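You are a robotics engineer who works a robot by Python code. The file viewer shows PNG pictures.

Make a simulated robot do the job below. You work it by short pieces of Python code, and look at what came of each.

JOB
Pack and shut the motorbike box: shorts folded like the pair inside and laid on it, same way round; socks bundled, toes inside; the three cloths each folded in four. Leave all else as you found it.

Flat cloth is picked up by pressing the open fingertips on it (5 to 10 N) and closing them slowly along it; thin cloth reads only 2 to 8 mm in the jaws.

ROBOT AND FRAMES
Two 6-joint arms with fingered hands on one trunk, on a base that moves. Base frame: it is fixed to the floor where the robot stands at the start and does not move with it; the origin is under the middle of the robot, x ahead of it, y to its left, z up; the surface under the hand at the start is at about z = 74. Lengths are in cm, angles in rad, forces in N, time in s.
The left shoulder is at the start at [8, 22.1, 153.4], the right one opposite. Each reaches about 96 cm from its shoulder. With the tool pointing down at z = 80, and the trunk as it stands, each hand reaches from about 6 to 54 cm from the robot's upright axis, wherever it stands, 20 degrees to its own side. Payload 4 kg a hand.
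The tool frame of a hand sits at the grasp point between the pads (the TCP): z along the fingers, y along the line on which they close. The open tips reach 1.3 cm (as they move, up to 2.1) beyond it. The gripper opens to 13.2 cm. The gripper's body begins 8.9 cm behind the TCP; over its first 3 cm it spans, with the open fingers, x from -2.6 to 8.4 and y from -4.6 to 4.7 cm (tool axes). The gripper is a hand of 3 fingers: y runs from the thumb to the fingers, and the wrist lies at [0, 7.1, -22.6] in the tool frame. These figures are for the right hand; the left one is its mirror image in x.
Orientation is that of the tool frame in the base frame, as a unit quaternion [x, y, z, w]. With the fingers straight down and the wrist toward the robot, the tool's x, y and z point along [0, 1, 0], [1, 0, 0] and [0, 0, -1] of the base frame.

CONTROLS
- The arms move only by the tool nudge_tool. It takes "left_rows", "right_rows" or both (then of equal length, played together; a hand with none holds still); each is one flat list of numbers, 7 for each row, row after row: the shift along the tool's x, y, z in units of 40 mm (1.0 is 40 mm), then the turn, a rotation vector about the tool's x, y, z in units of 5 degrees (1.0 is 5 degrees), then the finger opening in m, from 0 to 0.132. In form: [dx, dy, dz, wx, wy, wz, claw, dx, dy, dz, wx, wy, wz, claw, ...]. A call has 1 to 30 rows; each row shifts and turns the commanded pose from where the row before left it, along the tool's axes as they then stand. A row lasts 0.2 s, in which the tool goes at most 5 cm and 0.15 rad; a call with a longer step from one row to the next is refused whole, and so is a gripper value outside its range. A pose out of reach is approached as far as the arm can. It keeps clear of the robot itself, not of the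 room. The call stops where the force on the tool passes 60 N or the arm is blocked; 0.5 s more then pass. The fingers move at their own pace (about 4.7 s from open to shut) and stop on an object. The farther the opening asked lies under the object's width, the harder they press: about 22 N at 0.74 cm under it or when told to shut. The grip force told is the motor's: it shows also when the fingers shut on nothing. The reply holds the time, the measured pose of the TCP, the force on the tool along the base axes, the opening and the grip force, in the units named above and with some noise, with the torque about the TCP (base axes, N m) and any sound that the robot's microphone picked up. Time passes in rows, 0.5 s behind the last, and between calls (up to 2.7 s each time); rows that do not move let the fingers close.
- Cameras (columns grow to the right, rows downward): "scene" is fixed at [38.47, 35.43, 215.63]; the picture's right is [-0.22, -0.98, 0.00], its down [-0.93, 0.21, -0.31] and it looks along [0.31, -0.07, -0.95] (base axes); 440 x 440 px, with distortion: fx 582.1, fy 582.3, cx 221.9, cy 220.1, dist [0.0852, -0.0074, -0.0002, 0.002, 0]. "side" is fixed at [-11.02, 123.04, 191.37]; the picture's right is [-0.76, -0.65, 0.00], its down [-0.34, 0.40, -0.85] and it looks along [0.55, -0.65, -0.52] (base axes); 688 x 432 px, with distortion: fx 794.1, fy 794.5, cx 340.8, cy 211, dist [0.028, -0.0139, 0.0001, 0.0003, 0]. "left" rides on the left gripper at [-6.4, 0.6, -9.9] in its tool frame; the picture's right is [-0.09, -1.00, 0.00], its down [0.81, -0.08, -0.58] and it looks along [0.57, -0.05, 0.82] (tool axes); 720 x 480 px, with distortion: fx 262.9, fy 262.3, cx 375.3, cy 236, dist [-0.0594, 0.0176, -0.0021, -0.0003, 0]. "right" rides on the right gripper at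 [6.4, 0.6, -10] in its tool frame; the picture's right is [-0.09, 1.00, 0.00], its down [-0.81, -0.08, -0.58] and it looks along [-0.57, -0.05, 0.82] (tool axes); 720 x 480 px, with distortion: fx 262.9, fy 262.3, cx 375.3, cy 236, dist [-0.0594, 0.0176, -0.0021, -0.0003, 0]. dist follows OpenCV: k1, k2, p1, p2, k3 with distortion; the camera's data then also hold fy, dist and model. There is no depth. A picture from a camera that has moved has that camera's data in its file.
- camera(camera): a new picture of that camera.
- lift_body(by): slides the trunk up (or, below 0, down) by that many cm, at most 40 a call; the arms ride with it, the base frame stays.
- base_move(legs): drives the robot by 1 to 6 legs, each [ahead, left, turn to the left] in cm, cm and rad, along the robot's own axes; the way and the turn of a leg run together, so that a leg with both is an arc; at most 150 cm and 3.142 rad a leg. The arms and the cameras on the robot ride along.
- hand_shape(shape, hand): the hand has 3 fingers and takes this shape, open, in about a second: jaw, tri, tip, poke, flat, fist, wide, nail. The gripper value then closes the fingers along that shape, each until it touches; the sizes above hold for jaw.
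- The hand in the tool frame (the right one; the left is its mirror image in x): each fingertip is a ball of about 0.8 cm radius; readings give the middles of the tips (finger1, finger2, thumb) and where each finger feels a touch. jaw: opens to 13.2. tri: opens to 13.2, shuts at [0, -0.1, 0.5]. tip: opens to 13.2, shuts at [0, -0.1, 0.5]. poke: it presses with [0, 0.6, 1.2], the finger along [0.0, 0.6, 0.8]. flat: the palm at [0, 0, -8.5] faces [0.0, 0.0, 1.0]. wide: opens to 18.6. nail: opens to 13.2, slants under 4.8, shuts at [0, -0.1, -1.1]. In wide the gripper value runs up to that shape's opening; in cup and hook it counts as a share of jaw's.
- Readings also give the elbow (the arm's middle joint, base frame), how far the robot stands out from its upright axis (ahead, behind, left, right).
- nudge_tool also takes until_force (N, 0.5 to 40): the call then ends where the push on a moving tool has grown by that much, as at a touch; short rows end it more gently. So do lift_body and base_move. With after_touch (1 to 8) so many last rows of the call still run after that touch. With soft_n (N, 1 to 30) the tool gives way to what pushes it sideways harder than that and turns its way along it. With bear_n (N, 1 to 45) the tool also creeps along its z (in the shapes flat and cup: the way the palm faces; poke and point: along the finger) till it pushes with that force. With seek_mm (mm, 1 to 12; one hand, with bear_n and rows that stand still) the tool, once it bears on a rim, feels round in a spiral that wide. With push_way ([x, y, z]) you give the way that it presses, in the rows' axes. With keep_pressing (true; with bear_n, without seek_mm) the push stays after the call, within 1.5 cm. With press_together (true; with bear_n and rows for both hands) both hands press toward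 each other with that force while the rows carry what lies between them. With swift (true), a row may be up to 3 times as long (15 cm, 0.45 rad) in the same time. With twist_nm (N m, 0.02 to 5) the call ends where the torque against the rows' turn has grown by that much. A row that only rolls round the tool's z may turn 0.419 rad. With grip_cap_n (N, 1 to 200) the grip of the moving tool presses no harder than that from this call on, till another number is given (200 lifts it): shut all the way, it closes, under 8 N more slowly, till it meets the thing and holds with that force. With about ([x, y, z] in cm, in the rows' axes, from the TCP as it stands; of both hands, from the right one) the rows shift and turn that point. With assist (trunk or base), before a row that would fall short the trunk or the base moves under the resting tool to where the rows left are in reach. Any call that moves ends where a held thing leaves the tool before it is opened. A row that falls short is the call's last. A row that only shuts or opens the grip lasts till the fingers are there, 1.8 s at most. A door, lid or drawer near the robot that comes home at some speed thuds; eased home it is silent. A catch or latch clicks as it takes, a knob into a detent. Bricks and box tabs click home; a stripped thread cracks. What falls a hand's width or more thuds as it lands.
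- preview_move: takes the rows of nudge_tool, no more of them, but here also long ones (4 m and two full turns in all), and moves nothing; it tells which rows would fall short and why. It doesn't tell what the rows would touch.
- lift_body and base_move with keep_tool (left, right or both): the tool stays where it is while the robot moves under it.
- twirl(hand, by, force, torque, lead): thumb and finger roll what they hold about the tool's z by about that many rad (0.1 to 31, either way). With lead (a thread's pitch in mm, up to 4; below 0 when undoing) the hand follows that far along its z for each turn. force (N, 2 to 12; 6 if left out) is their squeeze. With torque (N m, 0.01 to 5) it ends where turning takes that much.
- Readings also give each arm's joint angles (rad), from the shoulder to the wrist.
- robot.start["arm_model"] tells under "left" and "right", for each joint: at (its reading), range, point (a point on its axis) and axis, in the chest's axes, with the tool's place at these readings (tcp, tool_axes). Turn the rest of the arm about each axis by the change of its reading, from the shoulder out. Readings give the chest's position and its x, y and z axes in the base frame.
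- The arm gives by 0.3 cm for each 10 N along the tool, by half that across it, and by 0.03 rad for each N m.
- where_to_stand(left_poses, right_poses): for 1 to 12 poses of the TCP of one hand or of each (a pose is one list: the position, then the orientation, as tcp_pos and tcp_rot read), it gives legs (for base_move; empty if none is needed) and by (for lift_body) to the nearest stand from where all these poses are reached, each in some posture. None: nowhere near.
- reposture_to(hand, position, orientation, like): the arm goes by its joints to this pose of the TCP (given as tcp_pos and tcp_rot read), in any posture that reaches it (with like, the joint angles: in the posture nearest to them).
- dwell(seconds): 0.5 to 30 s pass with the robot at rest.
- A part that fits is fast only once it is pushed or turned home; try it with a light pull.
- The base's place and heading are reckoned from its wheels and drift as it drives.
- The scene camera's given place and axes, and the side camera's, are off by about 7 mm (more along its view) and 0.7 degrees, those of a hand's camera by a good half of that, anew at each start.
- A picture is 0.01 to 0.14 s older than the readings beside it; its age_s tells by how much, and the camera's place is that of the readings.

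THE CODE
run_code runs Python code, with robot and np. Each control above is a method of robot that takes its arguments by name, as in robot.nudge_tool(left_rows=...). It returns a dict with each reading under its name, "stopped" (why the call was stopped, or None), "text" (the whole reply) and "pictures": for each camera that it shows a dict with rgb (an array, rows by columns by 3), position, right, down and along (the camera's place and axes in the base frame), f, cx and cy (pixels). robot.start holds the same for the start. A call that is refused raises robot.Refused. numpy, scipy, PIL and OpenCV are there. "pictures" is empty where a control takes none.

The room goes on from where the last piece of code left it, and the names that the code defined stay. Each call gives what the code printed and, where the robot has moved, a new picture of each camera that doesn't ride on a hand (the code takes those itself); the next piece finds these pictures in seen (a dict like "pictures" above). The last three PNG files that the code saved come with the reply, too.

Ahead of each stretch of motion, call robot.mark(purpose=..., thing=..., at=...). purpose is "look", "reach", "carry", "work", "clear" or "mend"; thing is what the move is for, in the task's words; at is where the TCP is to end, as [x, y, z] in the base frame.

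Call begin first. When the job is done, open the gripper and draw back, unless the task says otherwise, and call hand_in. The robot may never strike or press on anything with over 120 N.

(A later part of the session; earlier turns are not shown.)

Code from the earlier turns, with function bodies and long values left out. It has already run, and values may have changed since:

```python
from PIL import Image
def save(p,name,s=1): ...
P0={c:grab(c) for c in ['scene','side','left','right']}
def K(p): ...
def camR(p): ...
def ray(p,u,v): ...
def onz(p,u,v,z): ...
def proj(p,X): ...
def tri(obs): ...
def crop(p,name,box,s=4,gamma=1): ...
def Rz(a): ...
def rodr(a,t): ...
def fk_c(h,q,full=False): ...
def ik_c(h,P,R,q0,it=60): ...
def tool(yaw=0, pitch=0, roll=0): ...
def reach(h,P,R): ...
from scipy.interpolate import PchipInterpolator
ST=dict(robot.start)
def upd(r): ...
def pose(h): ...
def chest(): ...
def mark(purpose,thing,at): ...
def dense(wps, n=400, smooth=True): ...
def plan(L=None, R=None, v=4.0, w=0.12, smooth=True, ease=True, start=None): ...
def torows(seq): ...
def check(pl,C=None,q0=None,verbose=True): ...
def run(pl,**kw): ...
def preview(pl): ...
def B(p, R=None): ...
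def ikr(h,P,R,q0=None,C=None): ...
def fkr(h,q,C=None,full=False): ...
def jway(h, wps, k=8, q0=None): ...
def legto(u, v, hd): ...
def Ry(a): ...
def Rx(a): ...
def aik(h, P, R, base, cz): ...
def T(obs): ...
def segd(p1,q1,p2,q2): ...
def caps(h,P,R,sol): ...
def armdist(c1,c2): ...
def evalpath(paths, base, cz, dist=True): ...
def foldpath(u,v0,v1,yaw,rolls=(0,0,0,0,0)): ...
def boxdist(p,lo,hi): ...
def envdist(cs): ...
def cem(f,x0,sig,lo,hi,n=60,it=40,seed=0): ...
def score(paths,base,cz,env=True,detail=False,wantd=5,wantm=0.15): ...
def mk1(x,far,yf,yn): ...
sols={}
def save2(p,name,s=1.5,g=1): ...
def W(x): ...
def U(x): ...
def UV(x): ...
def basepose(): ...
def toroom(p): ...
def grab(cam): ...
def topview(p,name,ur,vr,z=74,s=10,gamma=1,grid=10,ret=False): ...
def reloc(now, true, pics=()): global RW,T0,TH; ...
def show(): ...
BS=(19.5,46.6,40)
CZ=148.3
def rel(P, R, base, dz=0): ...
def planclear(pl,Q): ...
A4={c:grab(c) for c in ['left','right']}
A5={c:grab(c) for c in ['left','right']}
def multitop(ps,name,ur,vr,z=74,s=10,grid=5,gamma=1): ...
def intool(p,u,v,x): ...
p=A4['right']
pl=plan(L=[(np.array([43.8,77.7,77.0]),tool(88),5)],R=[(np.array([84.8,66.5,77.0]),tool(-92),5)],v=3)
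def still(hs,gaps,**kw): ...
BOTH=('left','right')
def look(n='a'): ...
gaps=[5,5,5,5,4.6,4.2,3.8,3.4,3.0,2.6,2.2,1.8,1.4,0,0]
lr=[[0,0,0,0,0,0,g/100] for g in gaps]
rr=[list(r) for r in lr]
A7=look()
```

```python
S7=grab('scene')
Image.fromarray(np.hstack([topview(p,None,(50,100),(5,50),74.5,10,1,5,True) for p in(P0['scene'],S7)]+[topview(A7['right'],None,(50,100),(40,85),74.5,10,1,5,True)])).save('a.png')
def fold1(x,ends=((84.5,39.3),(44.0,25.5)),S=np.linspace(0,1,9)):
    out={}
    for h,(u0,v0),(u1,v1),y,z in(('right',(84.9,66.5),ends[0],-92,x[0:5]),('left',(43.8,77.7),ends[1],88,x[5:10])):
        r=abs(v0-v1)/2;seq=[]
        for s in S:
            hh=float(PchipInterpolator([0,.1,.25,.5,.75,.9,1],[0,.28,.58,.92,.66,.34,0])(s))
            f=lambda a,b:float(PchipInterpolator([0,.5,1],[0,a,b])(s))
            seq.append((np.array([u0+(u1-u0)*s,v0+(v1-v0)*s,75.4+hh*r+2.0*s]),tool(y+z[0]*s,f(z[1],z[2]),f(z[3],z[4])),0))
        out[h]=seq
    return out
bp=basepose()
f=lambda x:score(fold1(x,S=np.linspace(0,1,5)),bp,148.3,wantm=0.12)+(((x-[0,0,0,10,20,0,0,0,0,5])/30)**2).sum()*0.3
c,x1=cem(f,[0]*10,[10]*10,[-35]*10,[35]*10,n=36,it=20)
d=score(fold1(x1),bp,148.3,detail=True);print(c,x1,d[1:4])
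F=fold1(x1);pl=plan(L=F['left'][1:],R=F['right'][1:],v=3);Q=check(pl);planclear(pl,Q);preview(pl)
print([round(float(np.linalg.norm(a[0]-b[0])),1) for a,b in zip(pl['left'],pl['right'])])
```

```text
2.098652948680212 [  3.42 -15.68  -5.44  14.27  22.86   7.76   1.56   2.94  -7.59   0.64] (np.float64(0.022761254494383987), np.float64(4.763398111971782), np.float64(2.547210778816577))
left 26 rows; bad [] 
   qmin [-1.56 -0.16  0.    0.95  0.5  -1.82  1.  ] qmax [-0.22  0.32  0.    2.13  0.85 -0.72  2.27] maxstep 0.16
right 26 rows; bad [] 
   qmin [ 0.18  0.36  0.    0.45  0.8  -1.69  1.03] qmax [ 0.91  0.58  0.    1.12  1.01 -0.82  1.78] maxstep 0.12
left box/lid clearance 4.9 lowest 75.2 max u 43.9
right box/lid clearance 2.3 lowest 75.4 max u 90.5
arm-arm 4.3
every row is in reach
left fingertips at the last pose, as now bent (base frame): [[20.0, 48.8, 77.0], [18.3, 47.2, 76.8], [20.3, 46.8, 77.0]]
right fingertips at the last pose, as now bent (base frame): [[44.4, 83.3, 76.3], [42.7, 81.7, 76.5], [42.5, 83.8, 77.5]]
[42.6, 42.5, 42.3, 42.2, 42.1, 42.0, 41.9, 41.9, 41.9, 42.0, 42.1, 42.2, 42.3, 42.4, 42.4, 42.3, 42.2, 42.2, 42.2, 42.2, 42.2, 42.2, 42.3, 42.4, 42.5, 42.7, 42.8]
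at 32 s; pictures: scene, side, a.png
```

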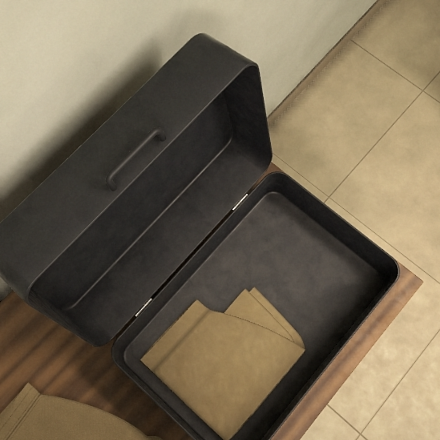

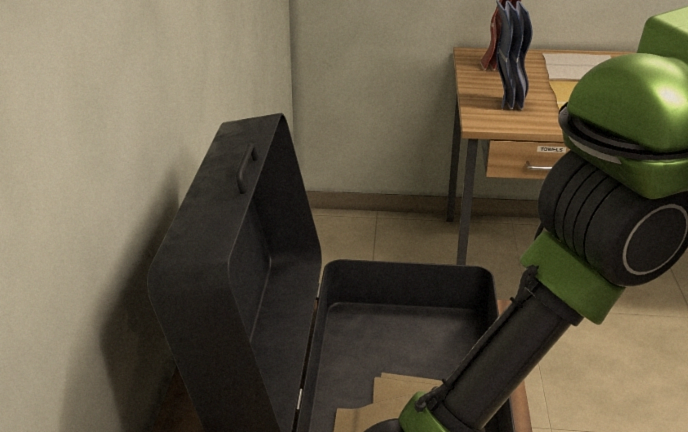

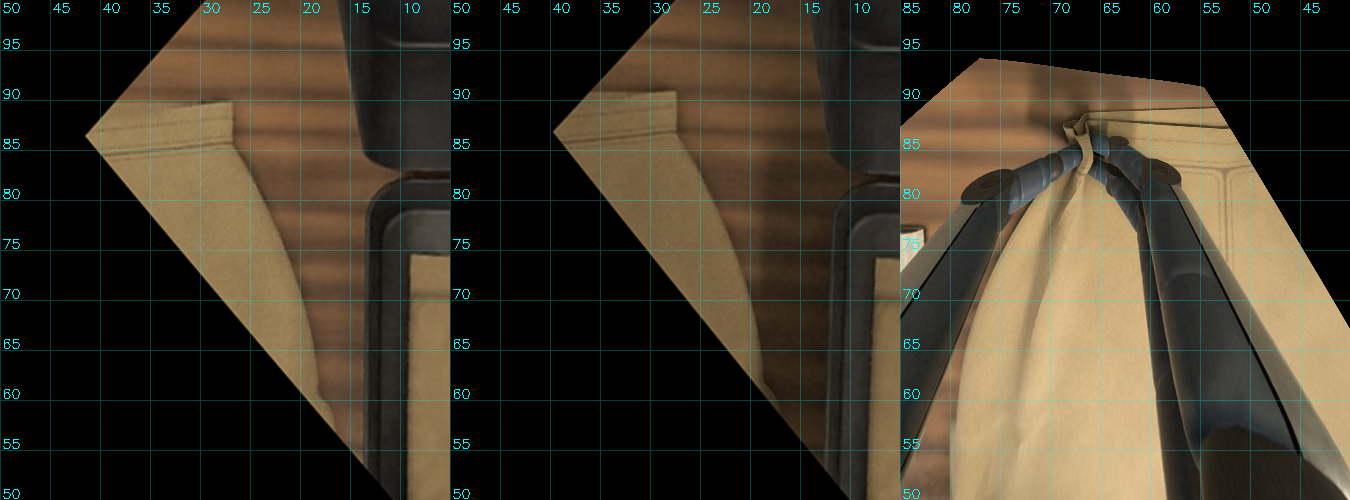

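```python
_grab=grab
def grab(cam):
    p=_grab(cam)
    if cam in('scene','side'):
        for k in('position','right','down','along'): p[k]=P0[cam][k]
    return p
F=fold1(x1,ends=((85.3,39.3),(44.5,27.0)));pl=plan(L=F['left'][1:],R=F['right'][1:],v=3);Q=check(pl);planclear(pl,Q)
n=len(pl['left']);k=int(n*0.8)
mark('work','shorts',[44.5,27,77.4])
run({h:s[:k] for h,s in pl.items()});show()
A8=look()
multitop([A8['left'],A8['right']],'b.png',(30,95),(10,70),s=12,z=74.6)
```

```text
left 25 rows; bad [] 
   qmin [-1.54 -0.15  0.    0.99  0.52 -1.82  1.  ] qmax [-0.22  0.29  0.    2.11  0.85 -0.75  2.24] maxstep 0.16
right 25 rows; bad [] 
   qmin [ 0.18  0.38  0.    0.42  0.8  -1.69  0.99] qmax [ 0.91  0.58  0.    1.1   1.01 -0.82  1.78] maxstep 0.13
left box/lid clearance 6.4 lowest 75.2 max u 44.4
right box/lid clearance 2.3 lowest 75.4 max u 90.9
arm-arm 5.6
t 36.7 stopped None base [19.32 46.11 39.93] chest z 148.3
  left [44.47 36.24 90.28] y [-0.08  0.99 -0.07] z [ 0.04 -0.07 -1.  ] gap 0.98 grip 22.2 F [-2.36  0.06  2.1 ] q [-1.34  0.02  0.    1.7   0.57 -1.19  2.21] tips [[-1.2, 0.7, 0.32], [1.23, 0.73, 0.3], [-0.02, -0.9, 0.07]]
  right [85.28 44.24 84.04] y [ 0.02 -0.94 -0.35] z [-0.21  0.34 -0.92] gap 1.13 grip 21.7 F [-0.97  0.38  1.1 ] q [ 0.78  0.4   0.    0.9   1.01 -1.68  1.41] tips [[1.18, 0.88, 0.34], [-1.27, 0.89, 0.31], [-0.03, -0.87, 0.1]]
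at 37 s; pictures: scene, side, a.png, b.png
```

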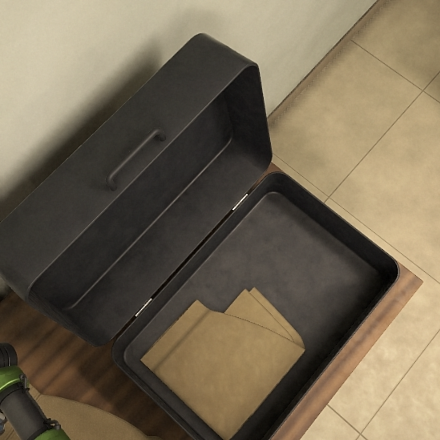

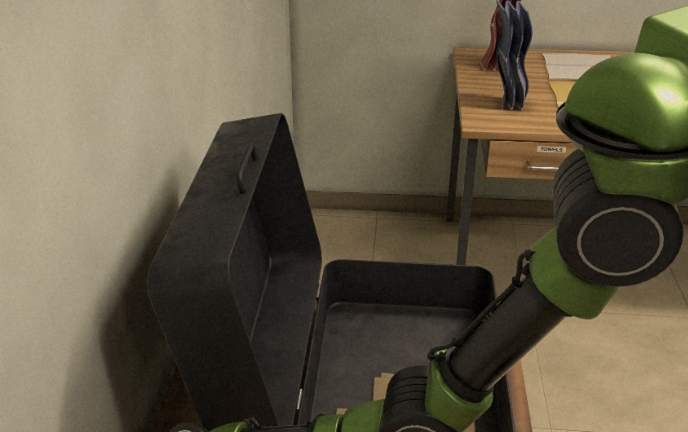

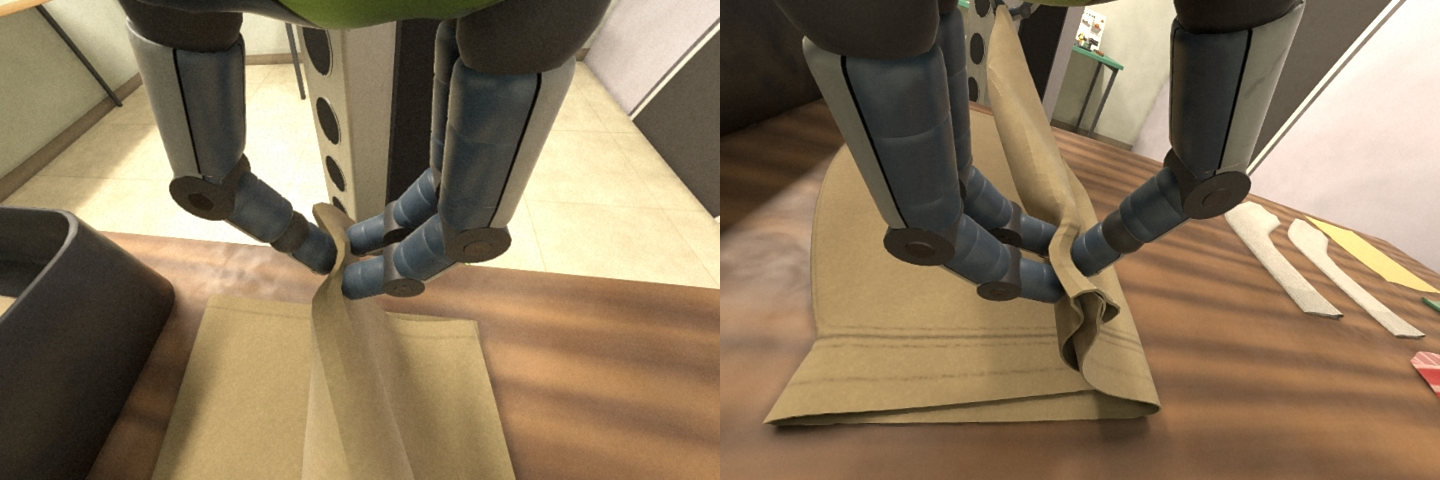

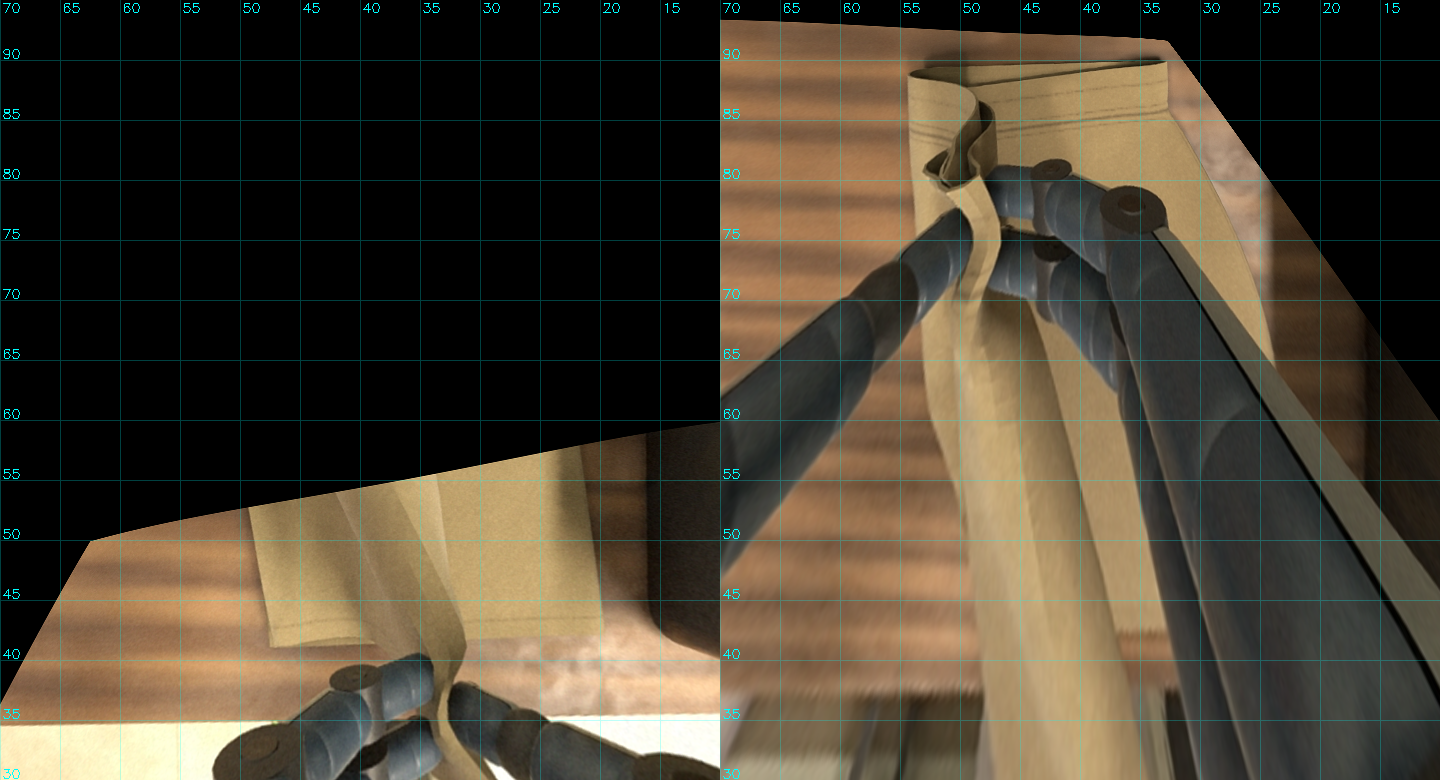

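```python
L=[(np.array([44.8,30,83.]),tool(92,2,-6),0),(np.array([45.0,26.7,77.6]),tool(92,2,-10),0)]
R=[(np.array([85.3,41,80.7]),tool(-89,-3,8),0),(np.array([85.3,39.3,77.5]),tool(-89,2,-6),0)]
pl=plan(L=L,R=R,v=2.5);Q=check(pl);planclear(pl,Q)
for h in pl: pl[h]+= [(pl[h][-1][0],pl[h][-1][1],3.6)]
run(pl);show()
A9=look()
multitop([A9['left'],A9['right']],'b.png',(30,95),(10,70),s=12,z=75)
```

```text
left 8 rows; bad [] 
   qmin [-1.46  0.02  0.    1.02  0.58 -1.2   1.85] qmax [-1.34  0.25  0.    1.71  0.87 -0.75  2.21] maxstep 0.12
right 8 rows; bad [] 
   qmin [ 0.69  0.22  0.    0.91  0.61 -1.68  1.39] qmax [ 0.78  0.4   0.    1.11  1.01 -1.36  1.42] maxstep 0.08
left box/lid clearance 8.0 lowest 77.6 max u 44.9
right box/lid clearance 8.3 lowest 77.5 max u 89.9
arm-arm 1.6
t 39.2 stopped None base [19.32 46.11 39.93] chest z 148.3
  left [45.09 26.65 77.63] y [-0.04  0.98 -0.18] z [ 0.04 -0.17 -0.98] gap 3.6 grip 0.1 F [-3.62 -0.09  3.2 ] q [-1.46  0.26  0.    1.    0.88 -0.74  1.84] tips [[-1.25, 2.59, 0.59], [1.17, 2.59, 0.41], [0.02, -2.77, 0.4]]
  right [85.27 39.31 77.53] y [ 0.02 -1.    0.1 ] z [ 0.03 -0.1  -0.99] gap 3.67 grip 0.2 F [-0.02  0.14  0.1 ] q [ 0.69  0.23  0.    1.1   0.62 -1.36  1.4 ] tips [[1.16, 2.62, 0.49], [-1.22, 2.61, 0.53], [0.0, -2.81, 0.41]]
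at 40 s; pictures: scene, side, a.png, b.png
```

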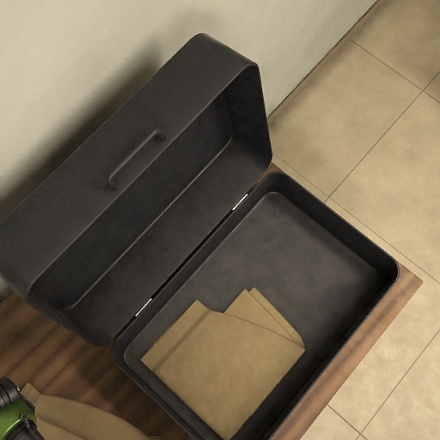

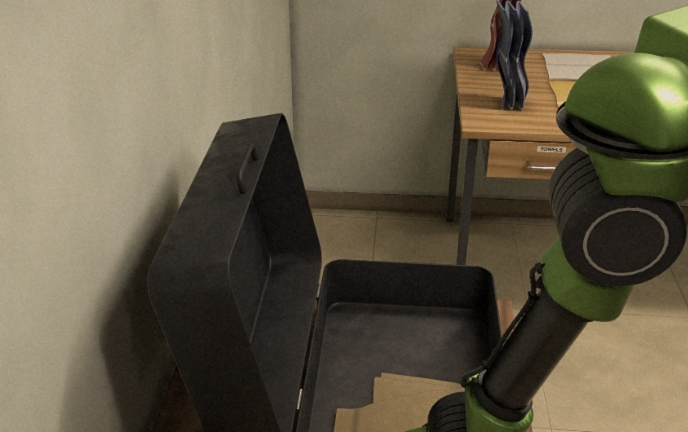

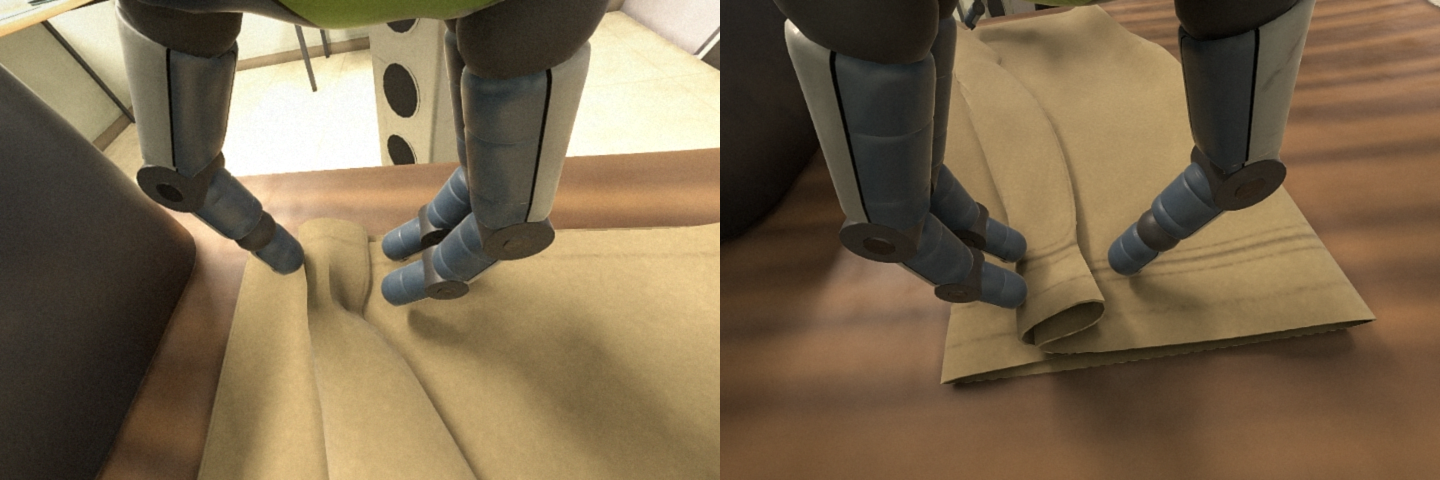

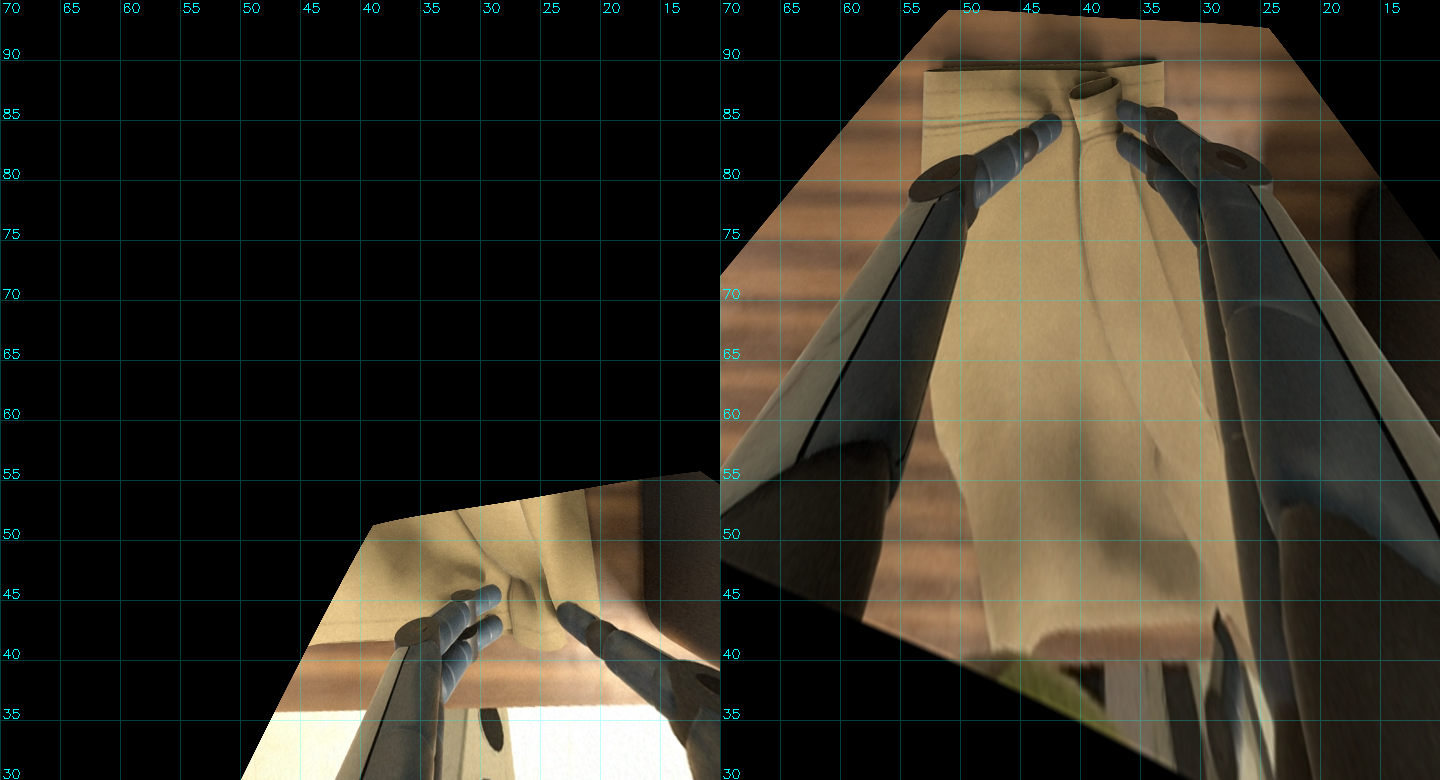

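```python
def tipat(X,R,t): return np.array(X,float)-R@np.array(t,float)
tf=[0,2.6,0.5];tt=[0,-2.8,0.4]
L=[(tipat([45.5,28.6,76.1],tool(92,2,-15),tf),tool(92,2,-15),3.6),(tipat([45.5,25.5,76.1],tool(92,2,-23),tf),tool(92,2,-23),3.6),(tipat([45.5,22.8,76.2],tool(92,2,-30),tf),tool(92,2,-30),3.6),(tipat([45.5,23,82],tool(92,2,-26),tf),tool(92,2,-26),3.6)]
R=[(tipat([85,41,76.2],tool(-89,2,-9),tt),tool(-89,2,-9),3.6),(tipat([84.5,36,76.2],tool(-89,2,-12),tt),tool(-89,2,-12),3.6),(tipat([84,32,76.3],tool(-89,2,-14),tt),tool(-89,2,-14),3.6),(tipat([82,32,83],tool(-89,2,-14),tt),tool(-89,2,-14),3.6)]
pl=plan(L=L,R=R,v=1.8);Q=check(pl);planclear(pl,Q);preview(pl)
print([x[0] for x in L])
for (p,r,g) in pl['left']: print((p+r@[0,-6.3,-5.3])[1].round(1),(p+r@[0,-4.7,-10])[1].round(1),(p+r@[0,-3.7,.4])[1].round(1),end=' | ')
```

```text
left 11 rows; bad [] 
   qmin [-1.46  0.24  0.    0.74  0.87 -0.74  1.25] qmax [-1.42  0.34  0.    1.09  1.54 -0.7   1.86] maxstep 0.15
right 11 rows; bad [] 
   qmin [ 0.68  0.1   0.    1.11  0.45 -1.63  1.32] qmax [ 0.85  0.22  0.    1.49  0.61 -1.34  1.42] maxstep 0.09
left box/lid clearance 2.7 lowest 77.3 max u 45.5
right box/lid clearance 6.2 lowest 77.1 max u 85.2
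arm-arm -1.6
every row is in reach
left fingertips at the last pose, as now bent (base frame): [[23.2, 47.0, 81.9], [21.3, 45.5, 82.0], [25.3, 42.7, 84.4]]
right fingertips at the last pose, as now bent (base frame): [[49.7, 72.5, 84.3], [47.9, 71.0, 84.2], [45.5, 75.7, 83.1]]
[array([45.57, 26.22, 77.26]), array([45.57, 23.3 , 77.58]), array([45.57, 20.8 , 77.93]), array([45.57, 20.88, 83.59])]
21.4 23.8 22.9 | 21.5 24.2 22.8 | 21.2 24.1 21.9 | 20.4 23.5 20.9 | 19.7 23.0 19.9 | 18.9 22.4 18.9 | 18.2 21.7 17.8 | 17.8 21.5 17.4 | 17.7 21.3 17.4 | 17.6 21.2 17.4 | 17.6 21.1 17.4 | 17.6 21.0 17.4 |
at 40 s; pictures: scene, side
```

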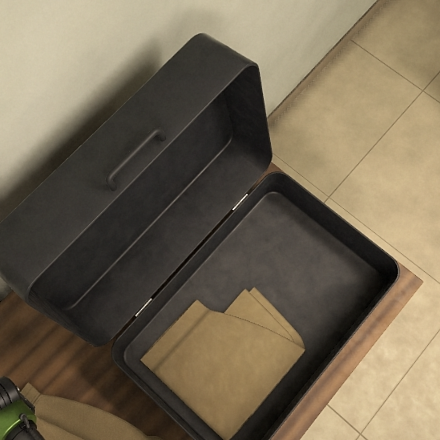

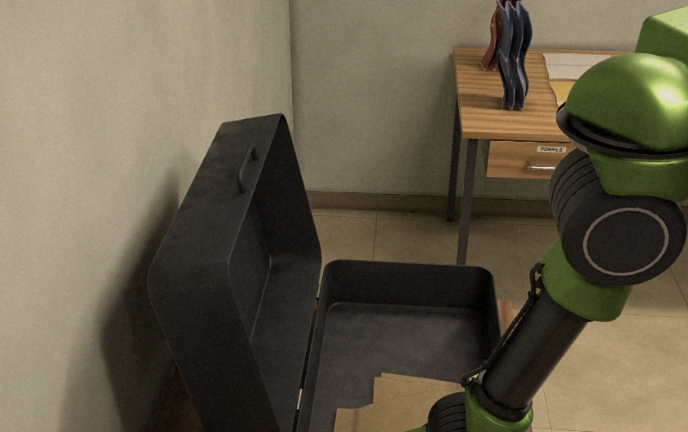

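```python
def wp(X,R,t,g): return (tipat(X,R,t),R,g)
L=[wp([45.5,28.6,76.2],tool(92,6,-14),tf,3.6),wp([45.5,25.5,76.2],tool(92,9,-21),tf,3.6),wp([45.5,22.8,76.3],tool(92,10,-28),tf,3.6),wp([43,23.5,81.5],tool(92,16,-24),tf,3.6)]
R=[wp([85,41,76.2],tool(-89,2,-7),tt,3.6),wp([85,36,76.2],tool(-89,0,-8),tt,3.6),wp([85,32,76.3],tool(-89,-2,-9),tt,3.6),wp([86,32.5,84],tool(-89,-4,-9),tt,3.6)]
pl=plan(L=L,R=R,v=1.8);Q=check(pl);planclear(pl,Q)
print(min(min((p+r@np.array(t))[1] for t in([0,-6.3,-5.3],[0,-3.7,.4])) for p,r,g in pl['left']))
mark('work','shorts',L[2][0])
run(pl);show()
A10=look()
multitop([A10['left'],A10['right']],'b.png',(30,95),(10,70),s=12,z=75)
```

```text
left 12 rows; bad [] 
   qmin [-1.6   0.1   0.    0.87  0.87 -0.74  1.16] qmax [-1.45  0.26  0.    1.25  1.58 -0.43  1.86] maxstep 0.13
right 12 rows; bad [] 
   qmin [ 0.69  0.22  0.    1.01  0.52 -1.69  1.3 ] qmax [ 0.88  0.3   0.    1.26  0.61 -1.35  1.45] maxstep 0.06
left box/lid clearance 2.7 lowest 77.4 max u 45.3
right box/lid clearance 4.1 lowest 76.9 max u 87.5
arm-arm 3.4
17.29429208094959
t 42.5 stopped None base [19.32 46.11 39.93] chest z 148.3
  left [42.9  21.38 83.03] y [-0.03  0.91 -0.41] z [ 0.27 -0.39 -0.88] gap 3.58 grip 0.1 F [-4.08  0.14  3.1 ] q [-1.6   0.1   0.    1.24  1.06 -0.44  1.69] tips [[-1.22, 2.61, 0.64], [1.17, 2.59, 0.41], [0.02, -2.77, 0.4]]
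  right [86.05 29.9  84.9 ] y [ 0.02 -0.99  0.16] z [-0.07 -0.16 -0.98] gap 3.7 grip 0.0 F [-0.38 -0.97 -0.9 ] q [ 0.86  0.28  0.    1.25  0.52 -1.68  1.44] tips [[1.16, 2.62, 0.49], [-1.22, 2.61, 0.53], [0.0, -2.81, 0.41]]
at 43 s; pictures: scene, side, a.png, b.png
```

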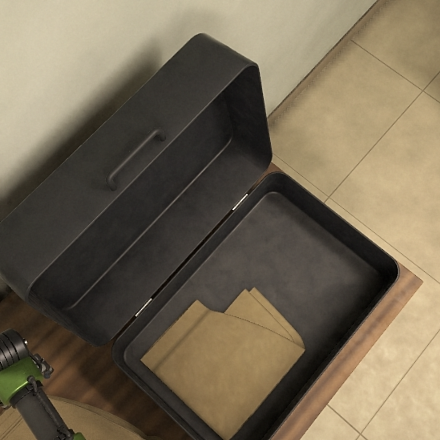

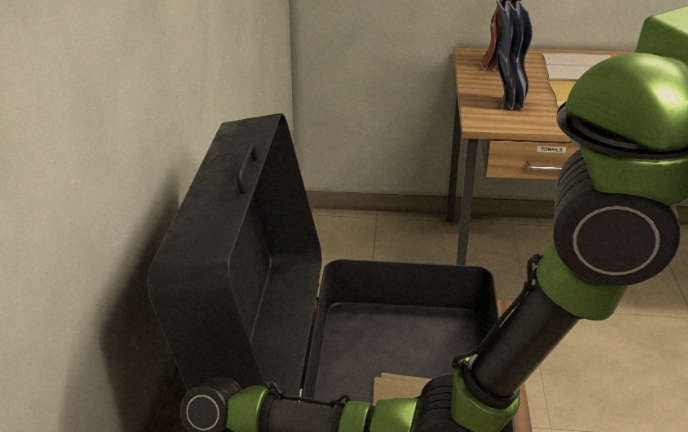

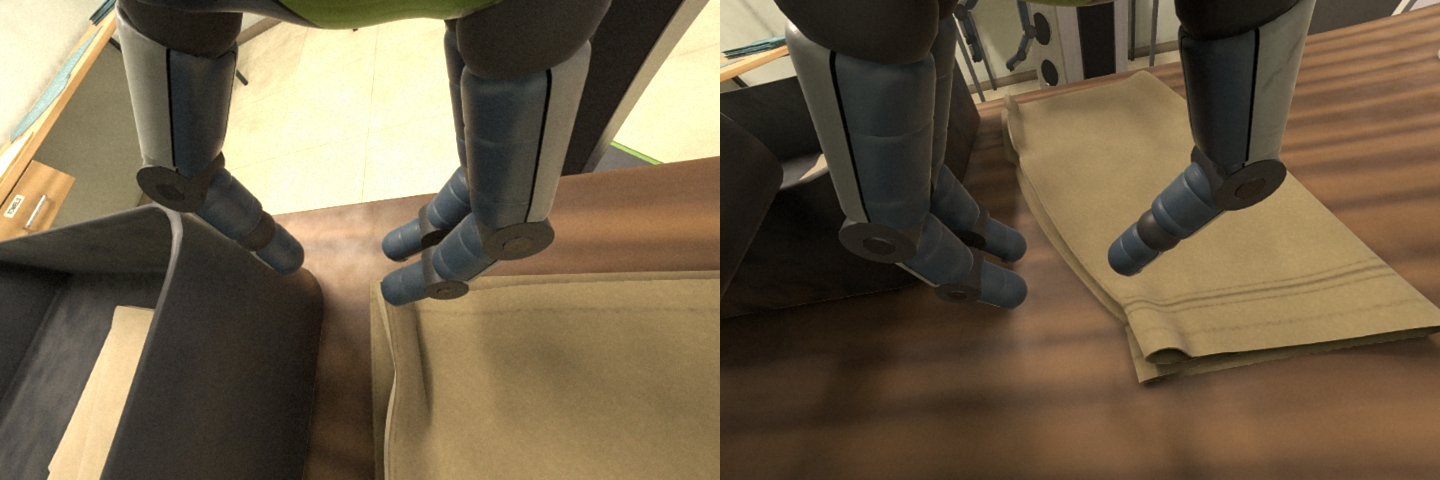

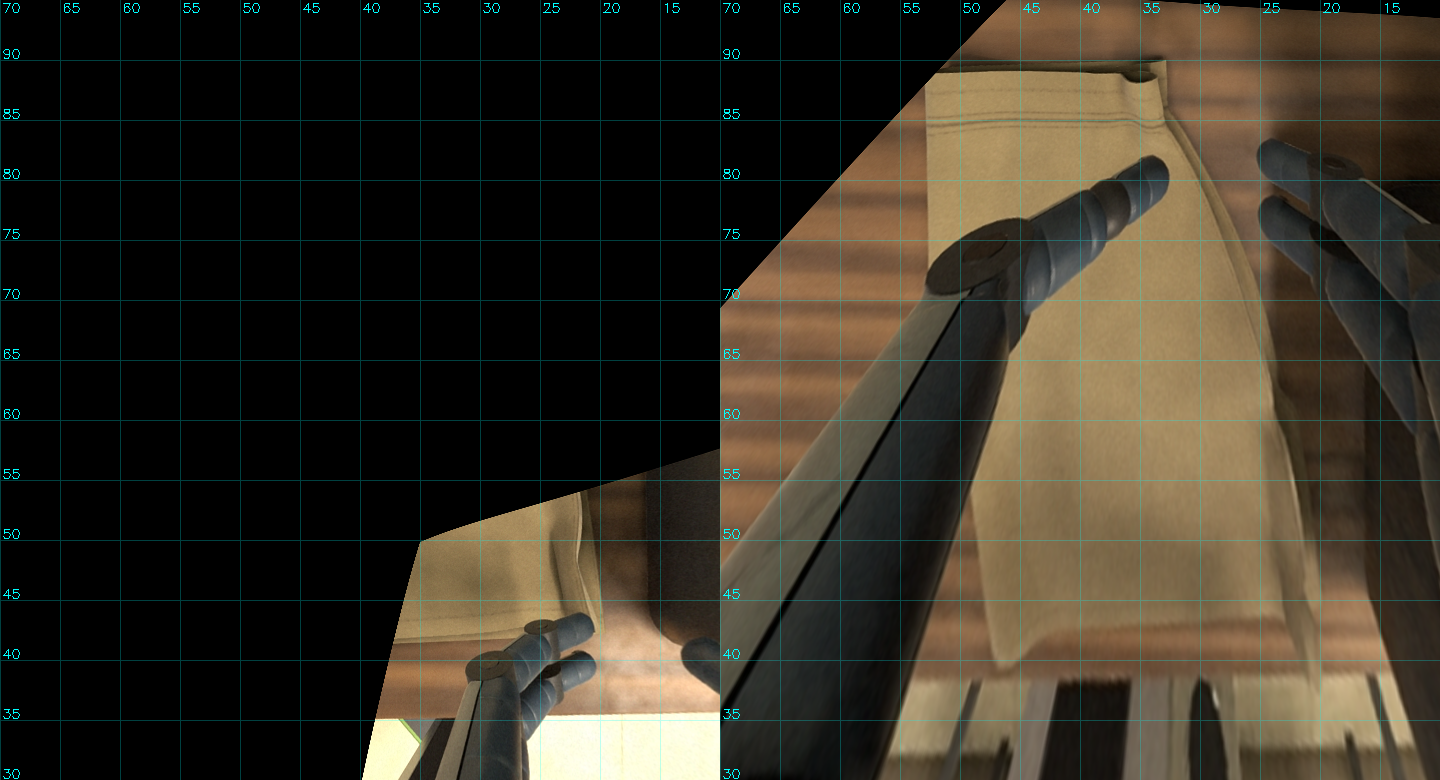

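```python
KEY=[(61.5,38.2,75.6),(61.5,38.2,95),(62,36,115),(66,-2,115),(74,-2,102),(62,-2,89),(50,-2,78.5)]
def mk2(x,yaw=0,key=KEY,half=10.8):
    pit=[0]+list(x[4:9])+[10]
    return {h:[(np.array([u,v+s*half,z]),tool(yaw*s,p),0) for (u,v,z),p in zip(key,pit)] for h,s in(('left',1),('right',-1))}
for yaw in(0,180):
    f=lambda x:score(mk2(x,yaw),x[:3],x[3],env=False,wantd=2)+((x[4:]/60)**2).sum()*0.1+(x[2]/30)**2*0.3
    c,x=cem(f,[17,20,0,152,30,60,60,40,25] if yaw==0 else [12,20,0,152,0,10,10,10,10],[4,8,8,4]+[12]*5,[0,0,-40,130]+[-10]*5,[22,60,40,158]+[90]*5,n=40,it=22)
    d=score(mk2(x,yaw),x[:3],x[3],env=False,detail=True);print(yaw,round(c,2),x,d[1:4])
    for h in d[4]: print(np.array(d[4][h]))
    sols[yaw]=x
```

```text
0 0.42 [ 21.19  26.47   5.33 154.39  34.43  85.26  61.71  43.25  26.13] (np.float64(0.15822563823053715), np.float64(3.5999999999999943), 99)
[[-0.1   0.28  0.    0.75  0.01 -1.73  0.01]
 [-0.1  -0.29  0.    1.99  0.   -1.79  0.01]
 [-0.28 -0.71  0.    2.4  -0.17 -0.92  0.24]
 [-1.16  0.28  0.    1.77 -0.34 -1.85  0.94]
 [-0.93  0.46  0.    1.25 -0.04 -1.67  0.83]
 [-1.01  0.39  0.    1.04  0.19 -1.58  0.9 ]
 [-1.09  0.46  0.    0.59  0.44 -1.37  0.84]]
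[[-0.44  0.37  0.    0.6   0.33 -1.6   0.43]
 [-0.67 -0.17  0.    1.88  0.07 -1.78  0.77]
 [-1.07 -0.44  0.    2.26 -0.71 -1.47  1.1 ]
 [ 0.88 -0.25  0.    2.37  0.28 -1.85 -0.67]
 [ 0.6  -0.02  0.    1.89  0.03 -1.83 -0.5 ]
 [ 0.68 -0.15  0.    1.71 -0.14 -1.76 -0.6 ]
 [ 0.79 -0.18  0.    1.42 -0.33 -1.66 -0.65]]
180 20.77 [ 14.11  34.03  -2.09 151.13  20.84  19.04   7.62  -6.61   5.  ] (np.float64(0.11265100916720483), np.float64(2.5166124931867397), 99)
[[-0.18 -0.06  0.    1.29 -0.26 -0.56 -2.76]
 [-0.24 -0.35  0.    2.01 -0.4  -0.66 -2.68]
 [-0.31 -0.12  0.    2.45 -0.3  -1.35 -2.89]
 [-0.92  0.65  0.    1.42 -0.65 -1.52 -2.34]
 [-0.75  0.96  0.    0.51 -0.46 -1.08 -2.22]
 [-0.96  0.56  0.    0.82 -0.76 -1.04 -1.86]
 [-1.2   0.54  0.    0.48 -1.05 -0.99 -1.31]]
[[-0.47  0.06  0.    1.16 -0.48 -0.63 -2.4 ]
 [-0.58 -0.22  0.    1.91 -0.67 -0.82 -2.36]
 [-0.5  -0.03  0.    2.36 -0.4  -1.37 -2.81]
 [ 0.58  0.31  0.    2.    0.44 -1.58  2.7 ]
 [ 0.43  0.48  0.    1.38  0.26 -1.33  2.68]
 [ 0.62  0.06  0.    1.54  0.54 -1.    2.34]
 [ 0.9  -0.13  0.    1.41  0.91 -0.9   1.75]]
at 43 s; pictures: none, as the robot has not moved
```

```python
BS2=(21,26,4);CZ2=154.3
for pz,pit in[(88,30),(88,40),(92,45)]:
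    gL=(np.array([61,49.5,pz]),tool(0,pit));gR=(np.array([61,26.5,pz]),tool(0,pit))
    b0=basepose()
    print(pz,pit,[tuple(round(float(y),2) for y in score({'left':[gL],'right':[gR]},b0+(np.array(BS2)-b0)*s,CZ2,detail=True)[1:4]) for s in np.linspace(0,1,5)])
```

```text
88 30 [(0.41, 5.0, 7.83), (0.35, 5.0, 7.83), (0.32, 5.0, 7.83), (0.31, 5.0, 7.83), (0.32, 5.0, 7.83)]
88 40 [(0.55, 4.32, 7.79), (0.53, 5.0, 7.79), (0.52, 5.0, 7.79), (0.53, 5.0, 7.79), (0.52, 5.0, 7.79)]
92 45 [(0.48, 2.64, 9.23), (0.46, 5.0, 9.23), (0.51, 5.0, 9.23), (0.53, 5.0, 9.23), (0.49, 5.0, 9.23)]
at 43 s; pictures: none, as the robot has not moved
```

```python
mark('reach','shorts',[61.5,49,88])
upd(robot.lift_body(by=CZ2-ST['chest position'][2]))
gL=(np.array([61,49.5,88.]),tool(0,28));gR=(np.array([61,26.5,88.]),tool(0,28))
L=[(np.array([46,40,89.]),tool(55,22,-8),8),(*gL,8)];R=[(np.array([78,29,90.]),tool(-50,10,-3),8),(*gR,8)]
pl=plan(L=L,R=R,v=4.5,w=0.14);Q=check(pl);planclear(pl,Q);preview(pl)
```

```text
left 14 rows; bad [] 
   qmin [-1.6  -0.07  0.    1.13  0.08 -1.64  0.39] qmax [-1.09  0.31  0.    1.57  1.04 -0.45  1.71] maxstep 0.16
right 14 rows; bad [] 
   qmin [ 0.86 -0.52  0.    1.26 -0.09 -1.97 -0.43] qmax [ 1.13  0.28  0.    1.96  0.52 -1.63  1.45] maxstep 0.17
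left box/lid clearance 4.2 lowest 88.0 max u 60.1
right box/lid clearance 3.1 lowest 88.0 max u 87.5
arm-arm 4.0
every row is in reach
left fingertips at the last pose, as now bent (base frame): [[20.8, 77.3, 88.7], [19.3, 79.1, 88.8], [16.3, 75.3, 86.4]]
right fingertips at the last pose, as now bent (base frame): [[33.6, 61.1, 88.8], [35.1, 59.2, 88.8], [30.5, 57.2, 86.3]]
at 44 s; pictures: scene, side
```

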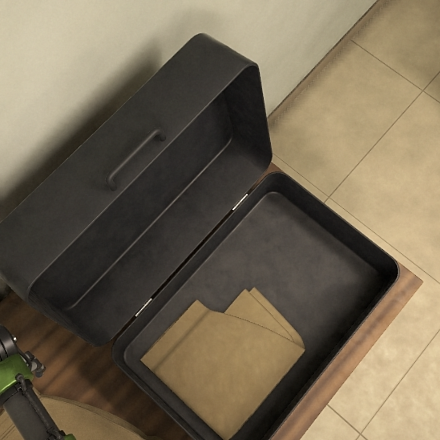

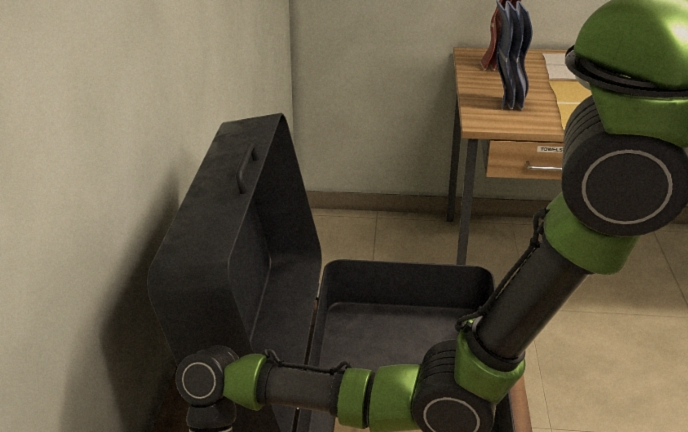

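```python
run(pl);show()
if not ST['stopped']:
    upd(robot.base_move(legs=[legto(*BS2)],keep_tool='both'));show()
A11=look()
multitop([A11['left'],A11['right']],'b.png',(30,95),(5,65),s=12,z=75)
```

```text
t 47.3 stopped None base [19.32 46.11 39.93] chest z 154.3
  left [60.81 49.56 88.06] y [0.88 0.   0.47] z [ 0.47  0.   -0.88] gap 8.02 grip 0.0 F [-0.45 -0.41  0.4 ] q [-1.09  0.31  0.    1.13  0.08 -1.62  0.4 ] tips [[-1.22, 4.8, 0.62], [1.12, 4.69, 0.61], [-0.01, -4.92, 0.51]]
  right [60.95 26.56 88.01] y [0.88 0.   0.47] z [ 0.47 -0.   -0.88] gap 7.99 grip 0.0 F [0.61 2.57 1.1 ] q [ 1.14 -0.52  0.    1.95 -0.09 -1.62 -0.44] tips [[1.18, 4.81, 0.5], [-1.2, 4.78, 0.44], [0.06, -4.88, 0.44]]
t 48.4 stopped None base [19.76 45.76 39.35] chest z 154.3
  left [60.81 49.68 88.03] y [0.88 0.   0.47] z [ 0.47  0.   -0.88] gap 8.02 grip 0.2 F [ 0.05 -0.42  0.6 ] q [-1.08  0.29  0.    1.15  0.08 -1.63  0.39] tips [[-1.22, 4.8, 0.62], [1.12, 4.69, 0.61], [-0.01, -4.92, 0.51]]
  right [61.01 26.65 88.09] y [ 0.88 -0.    0.47] z [ 0.47 -0.01 -0.88] gap 7.99 grip 0.0 F [0.52 2.13 0.8 ] q [ 1.09 -0.52  0.    1.95 -0.08 -1.62 -0.39] tips [[1.18, 4.81, 0.5], [-1.2, 4.78, 0.44], [0.06, -4.88, 0.44]]
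  > cut short: leg 1
at 48 s; pictures: scene, side, a.png, b.png
```

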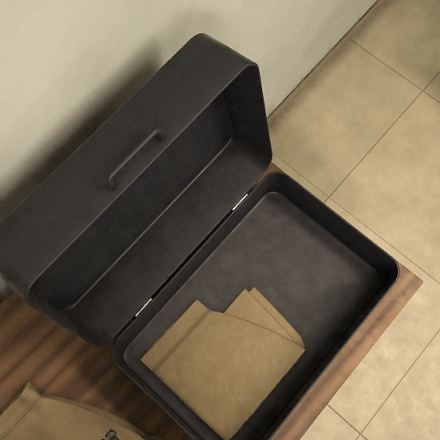

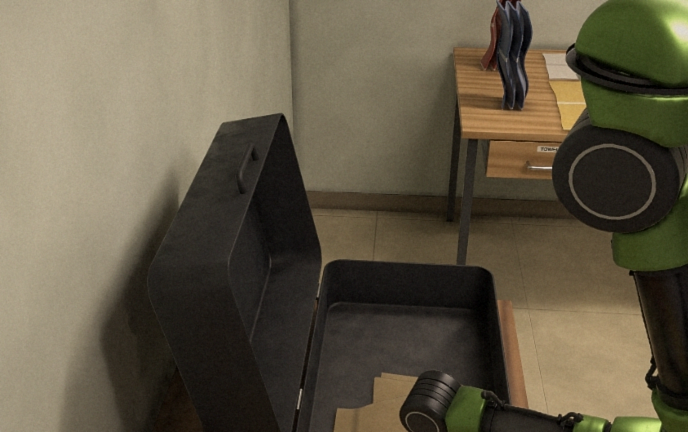

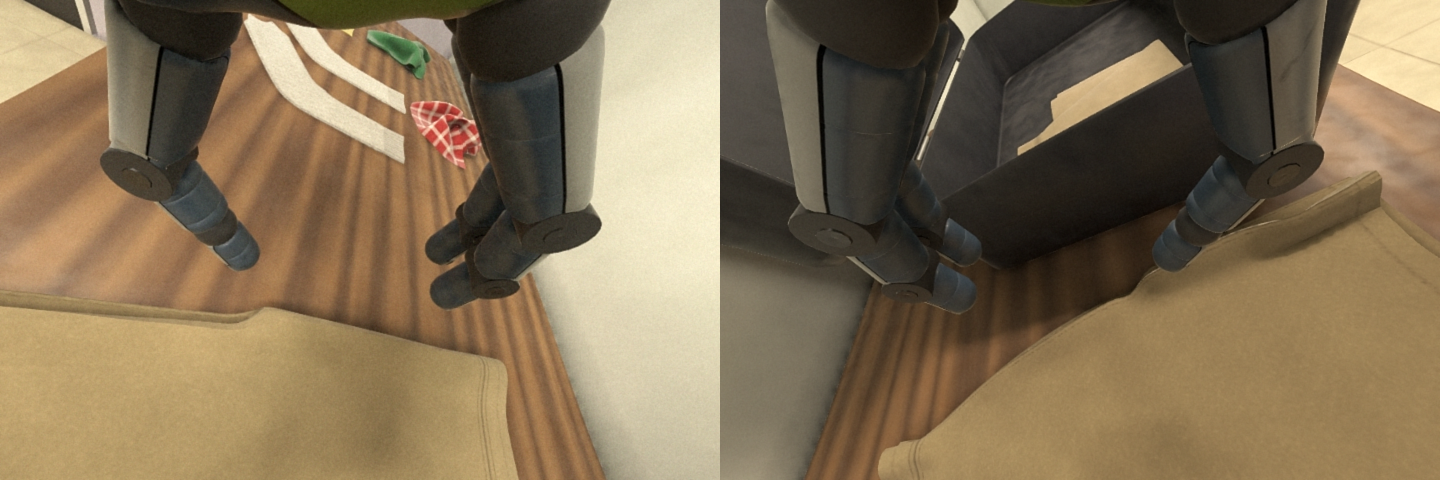

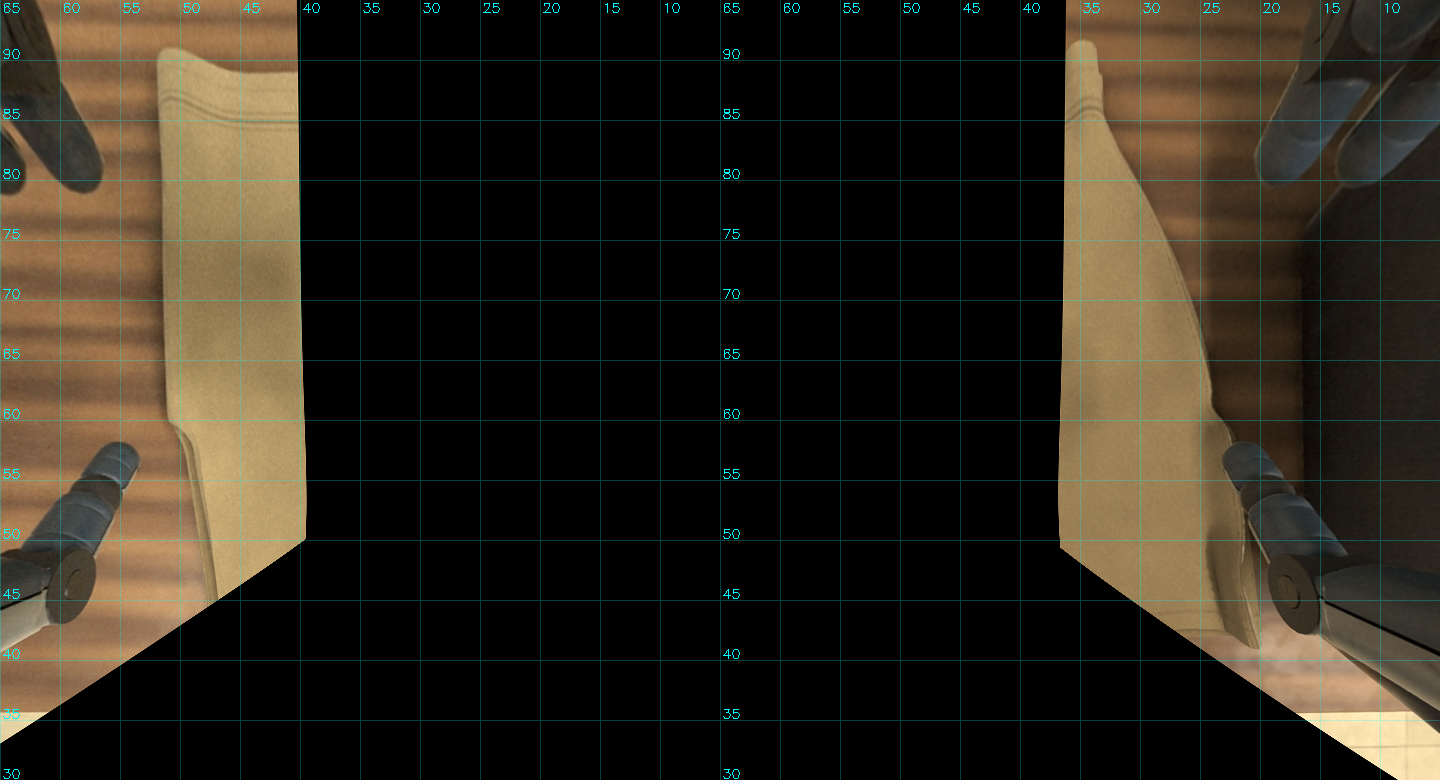

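```python
print(ST['text'])
def bodyrel(P,base): return Rz(-np.radians(base[2]))@(np.array(P)-[base[0],base[1],0])
b0=basepose()
for b in[b0,(18,44,28),(17,42,15),(18,36,6),BS2]:
    print(np.array(b),[(h,bodyrel(aik(h,*pose(h),b,154.3)[0][2],b),round(aik(h,*pose(h),b,154.3)[0][1],2)) for h in BOTH])
```

```text
clock: 48.4
left_tcp_pos: [17.99, 76.7, 88.03]
left_tcp_rot: [0.424, 0.873, 0.218, 0.107]
left_force: [0.3, -0.3, 0.6]
left_moment: [0.03, 0.05, 0.01]
left_finger_gap: 8.02
left_grasp_force: 0.2
left_shape: jaw
left_fingertips: [[-1.22, 4.8, 0.62], [1.12, 4.69, 0.61], [-0.01, -4.92, 0.51]]
left_joint angles: [-1.077, 0.291, 0.0, 1.148, 0.079, -1.632, 0.393]
left_elbow: [-17.7, 64.9, 119.5]
right_tcp_pos: [32.31, 58.66, 88.09]
right_tcp_rot: [0.427, 0.871, 0.216, 0.108]
right_force: [-0.9, 2.0, 0.8]
right_moment: [-0.32, -0.09, -0.14]
right_finger_gap: 7.99
right_grasp_force: 0.0
right_shape: jaw
right_fingertips: [[1.18, 4.81, 0.5], [-1.2, 4.78, 0.44], [0.06, -4.88, 0.44]]
right_joint angles: [1.086, -0.52, 0.0, 1.951, -0.082, -1.623, -0.394]
right_elbow: [-3.4, 47.3, 119.9]
trunk travel left (down, up): [-79.6, 4.4]
robot x, y, heading: [-11.97, 48.37, 1.349]
stands out: [40.0, 29.0, 32.0, 46.0]
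chest position: [-11.83, 48.55, 154.3]
chest axes: [[0.2221, 0.975, -0.0011], [-0.975, 0.2221, 0.0001], [0.0003, 0.0011, 1.0]]
cut short: leg 1
[19.76 45.76 39.35] [('left', array([ 14.65,   9.48, 119.47]), np.float64(0.37)), ('right', array([  0.6 ,  -8.36, 119.89]), np.float64(0.37))]
[18 44 28] [('left', array([ 15.  ,  13.31, 118.37]), np.float64(0.33)), ('right', array([ -2.76, -15.32, 118.73]), np.float64(0.32))]
[17 42 15] [('left', array([ 12.94,  18.16, 117.17]), np.float64(0.3)), ('right', array([  0.34, -21.11, 117.36]), np.float64(0.28))]
[18 36  6] [('left', array([  7.67,  22.2 , 116.61]), np.float64(0.27)), ('right', array([  4.56, -22.92, 116.76]), np.float64(0.28))]
[21 26  4] [('left', array([  2.68,  22.32, 116.96]), np.float64(0.28)), ('right', array([  7.89, -21.89, 116.61]), np.float64(0.31))]
at 48 s; pictures: none, as the robot has not moved
```

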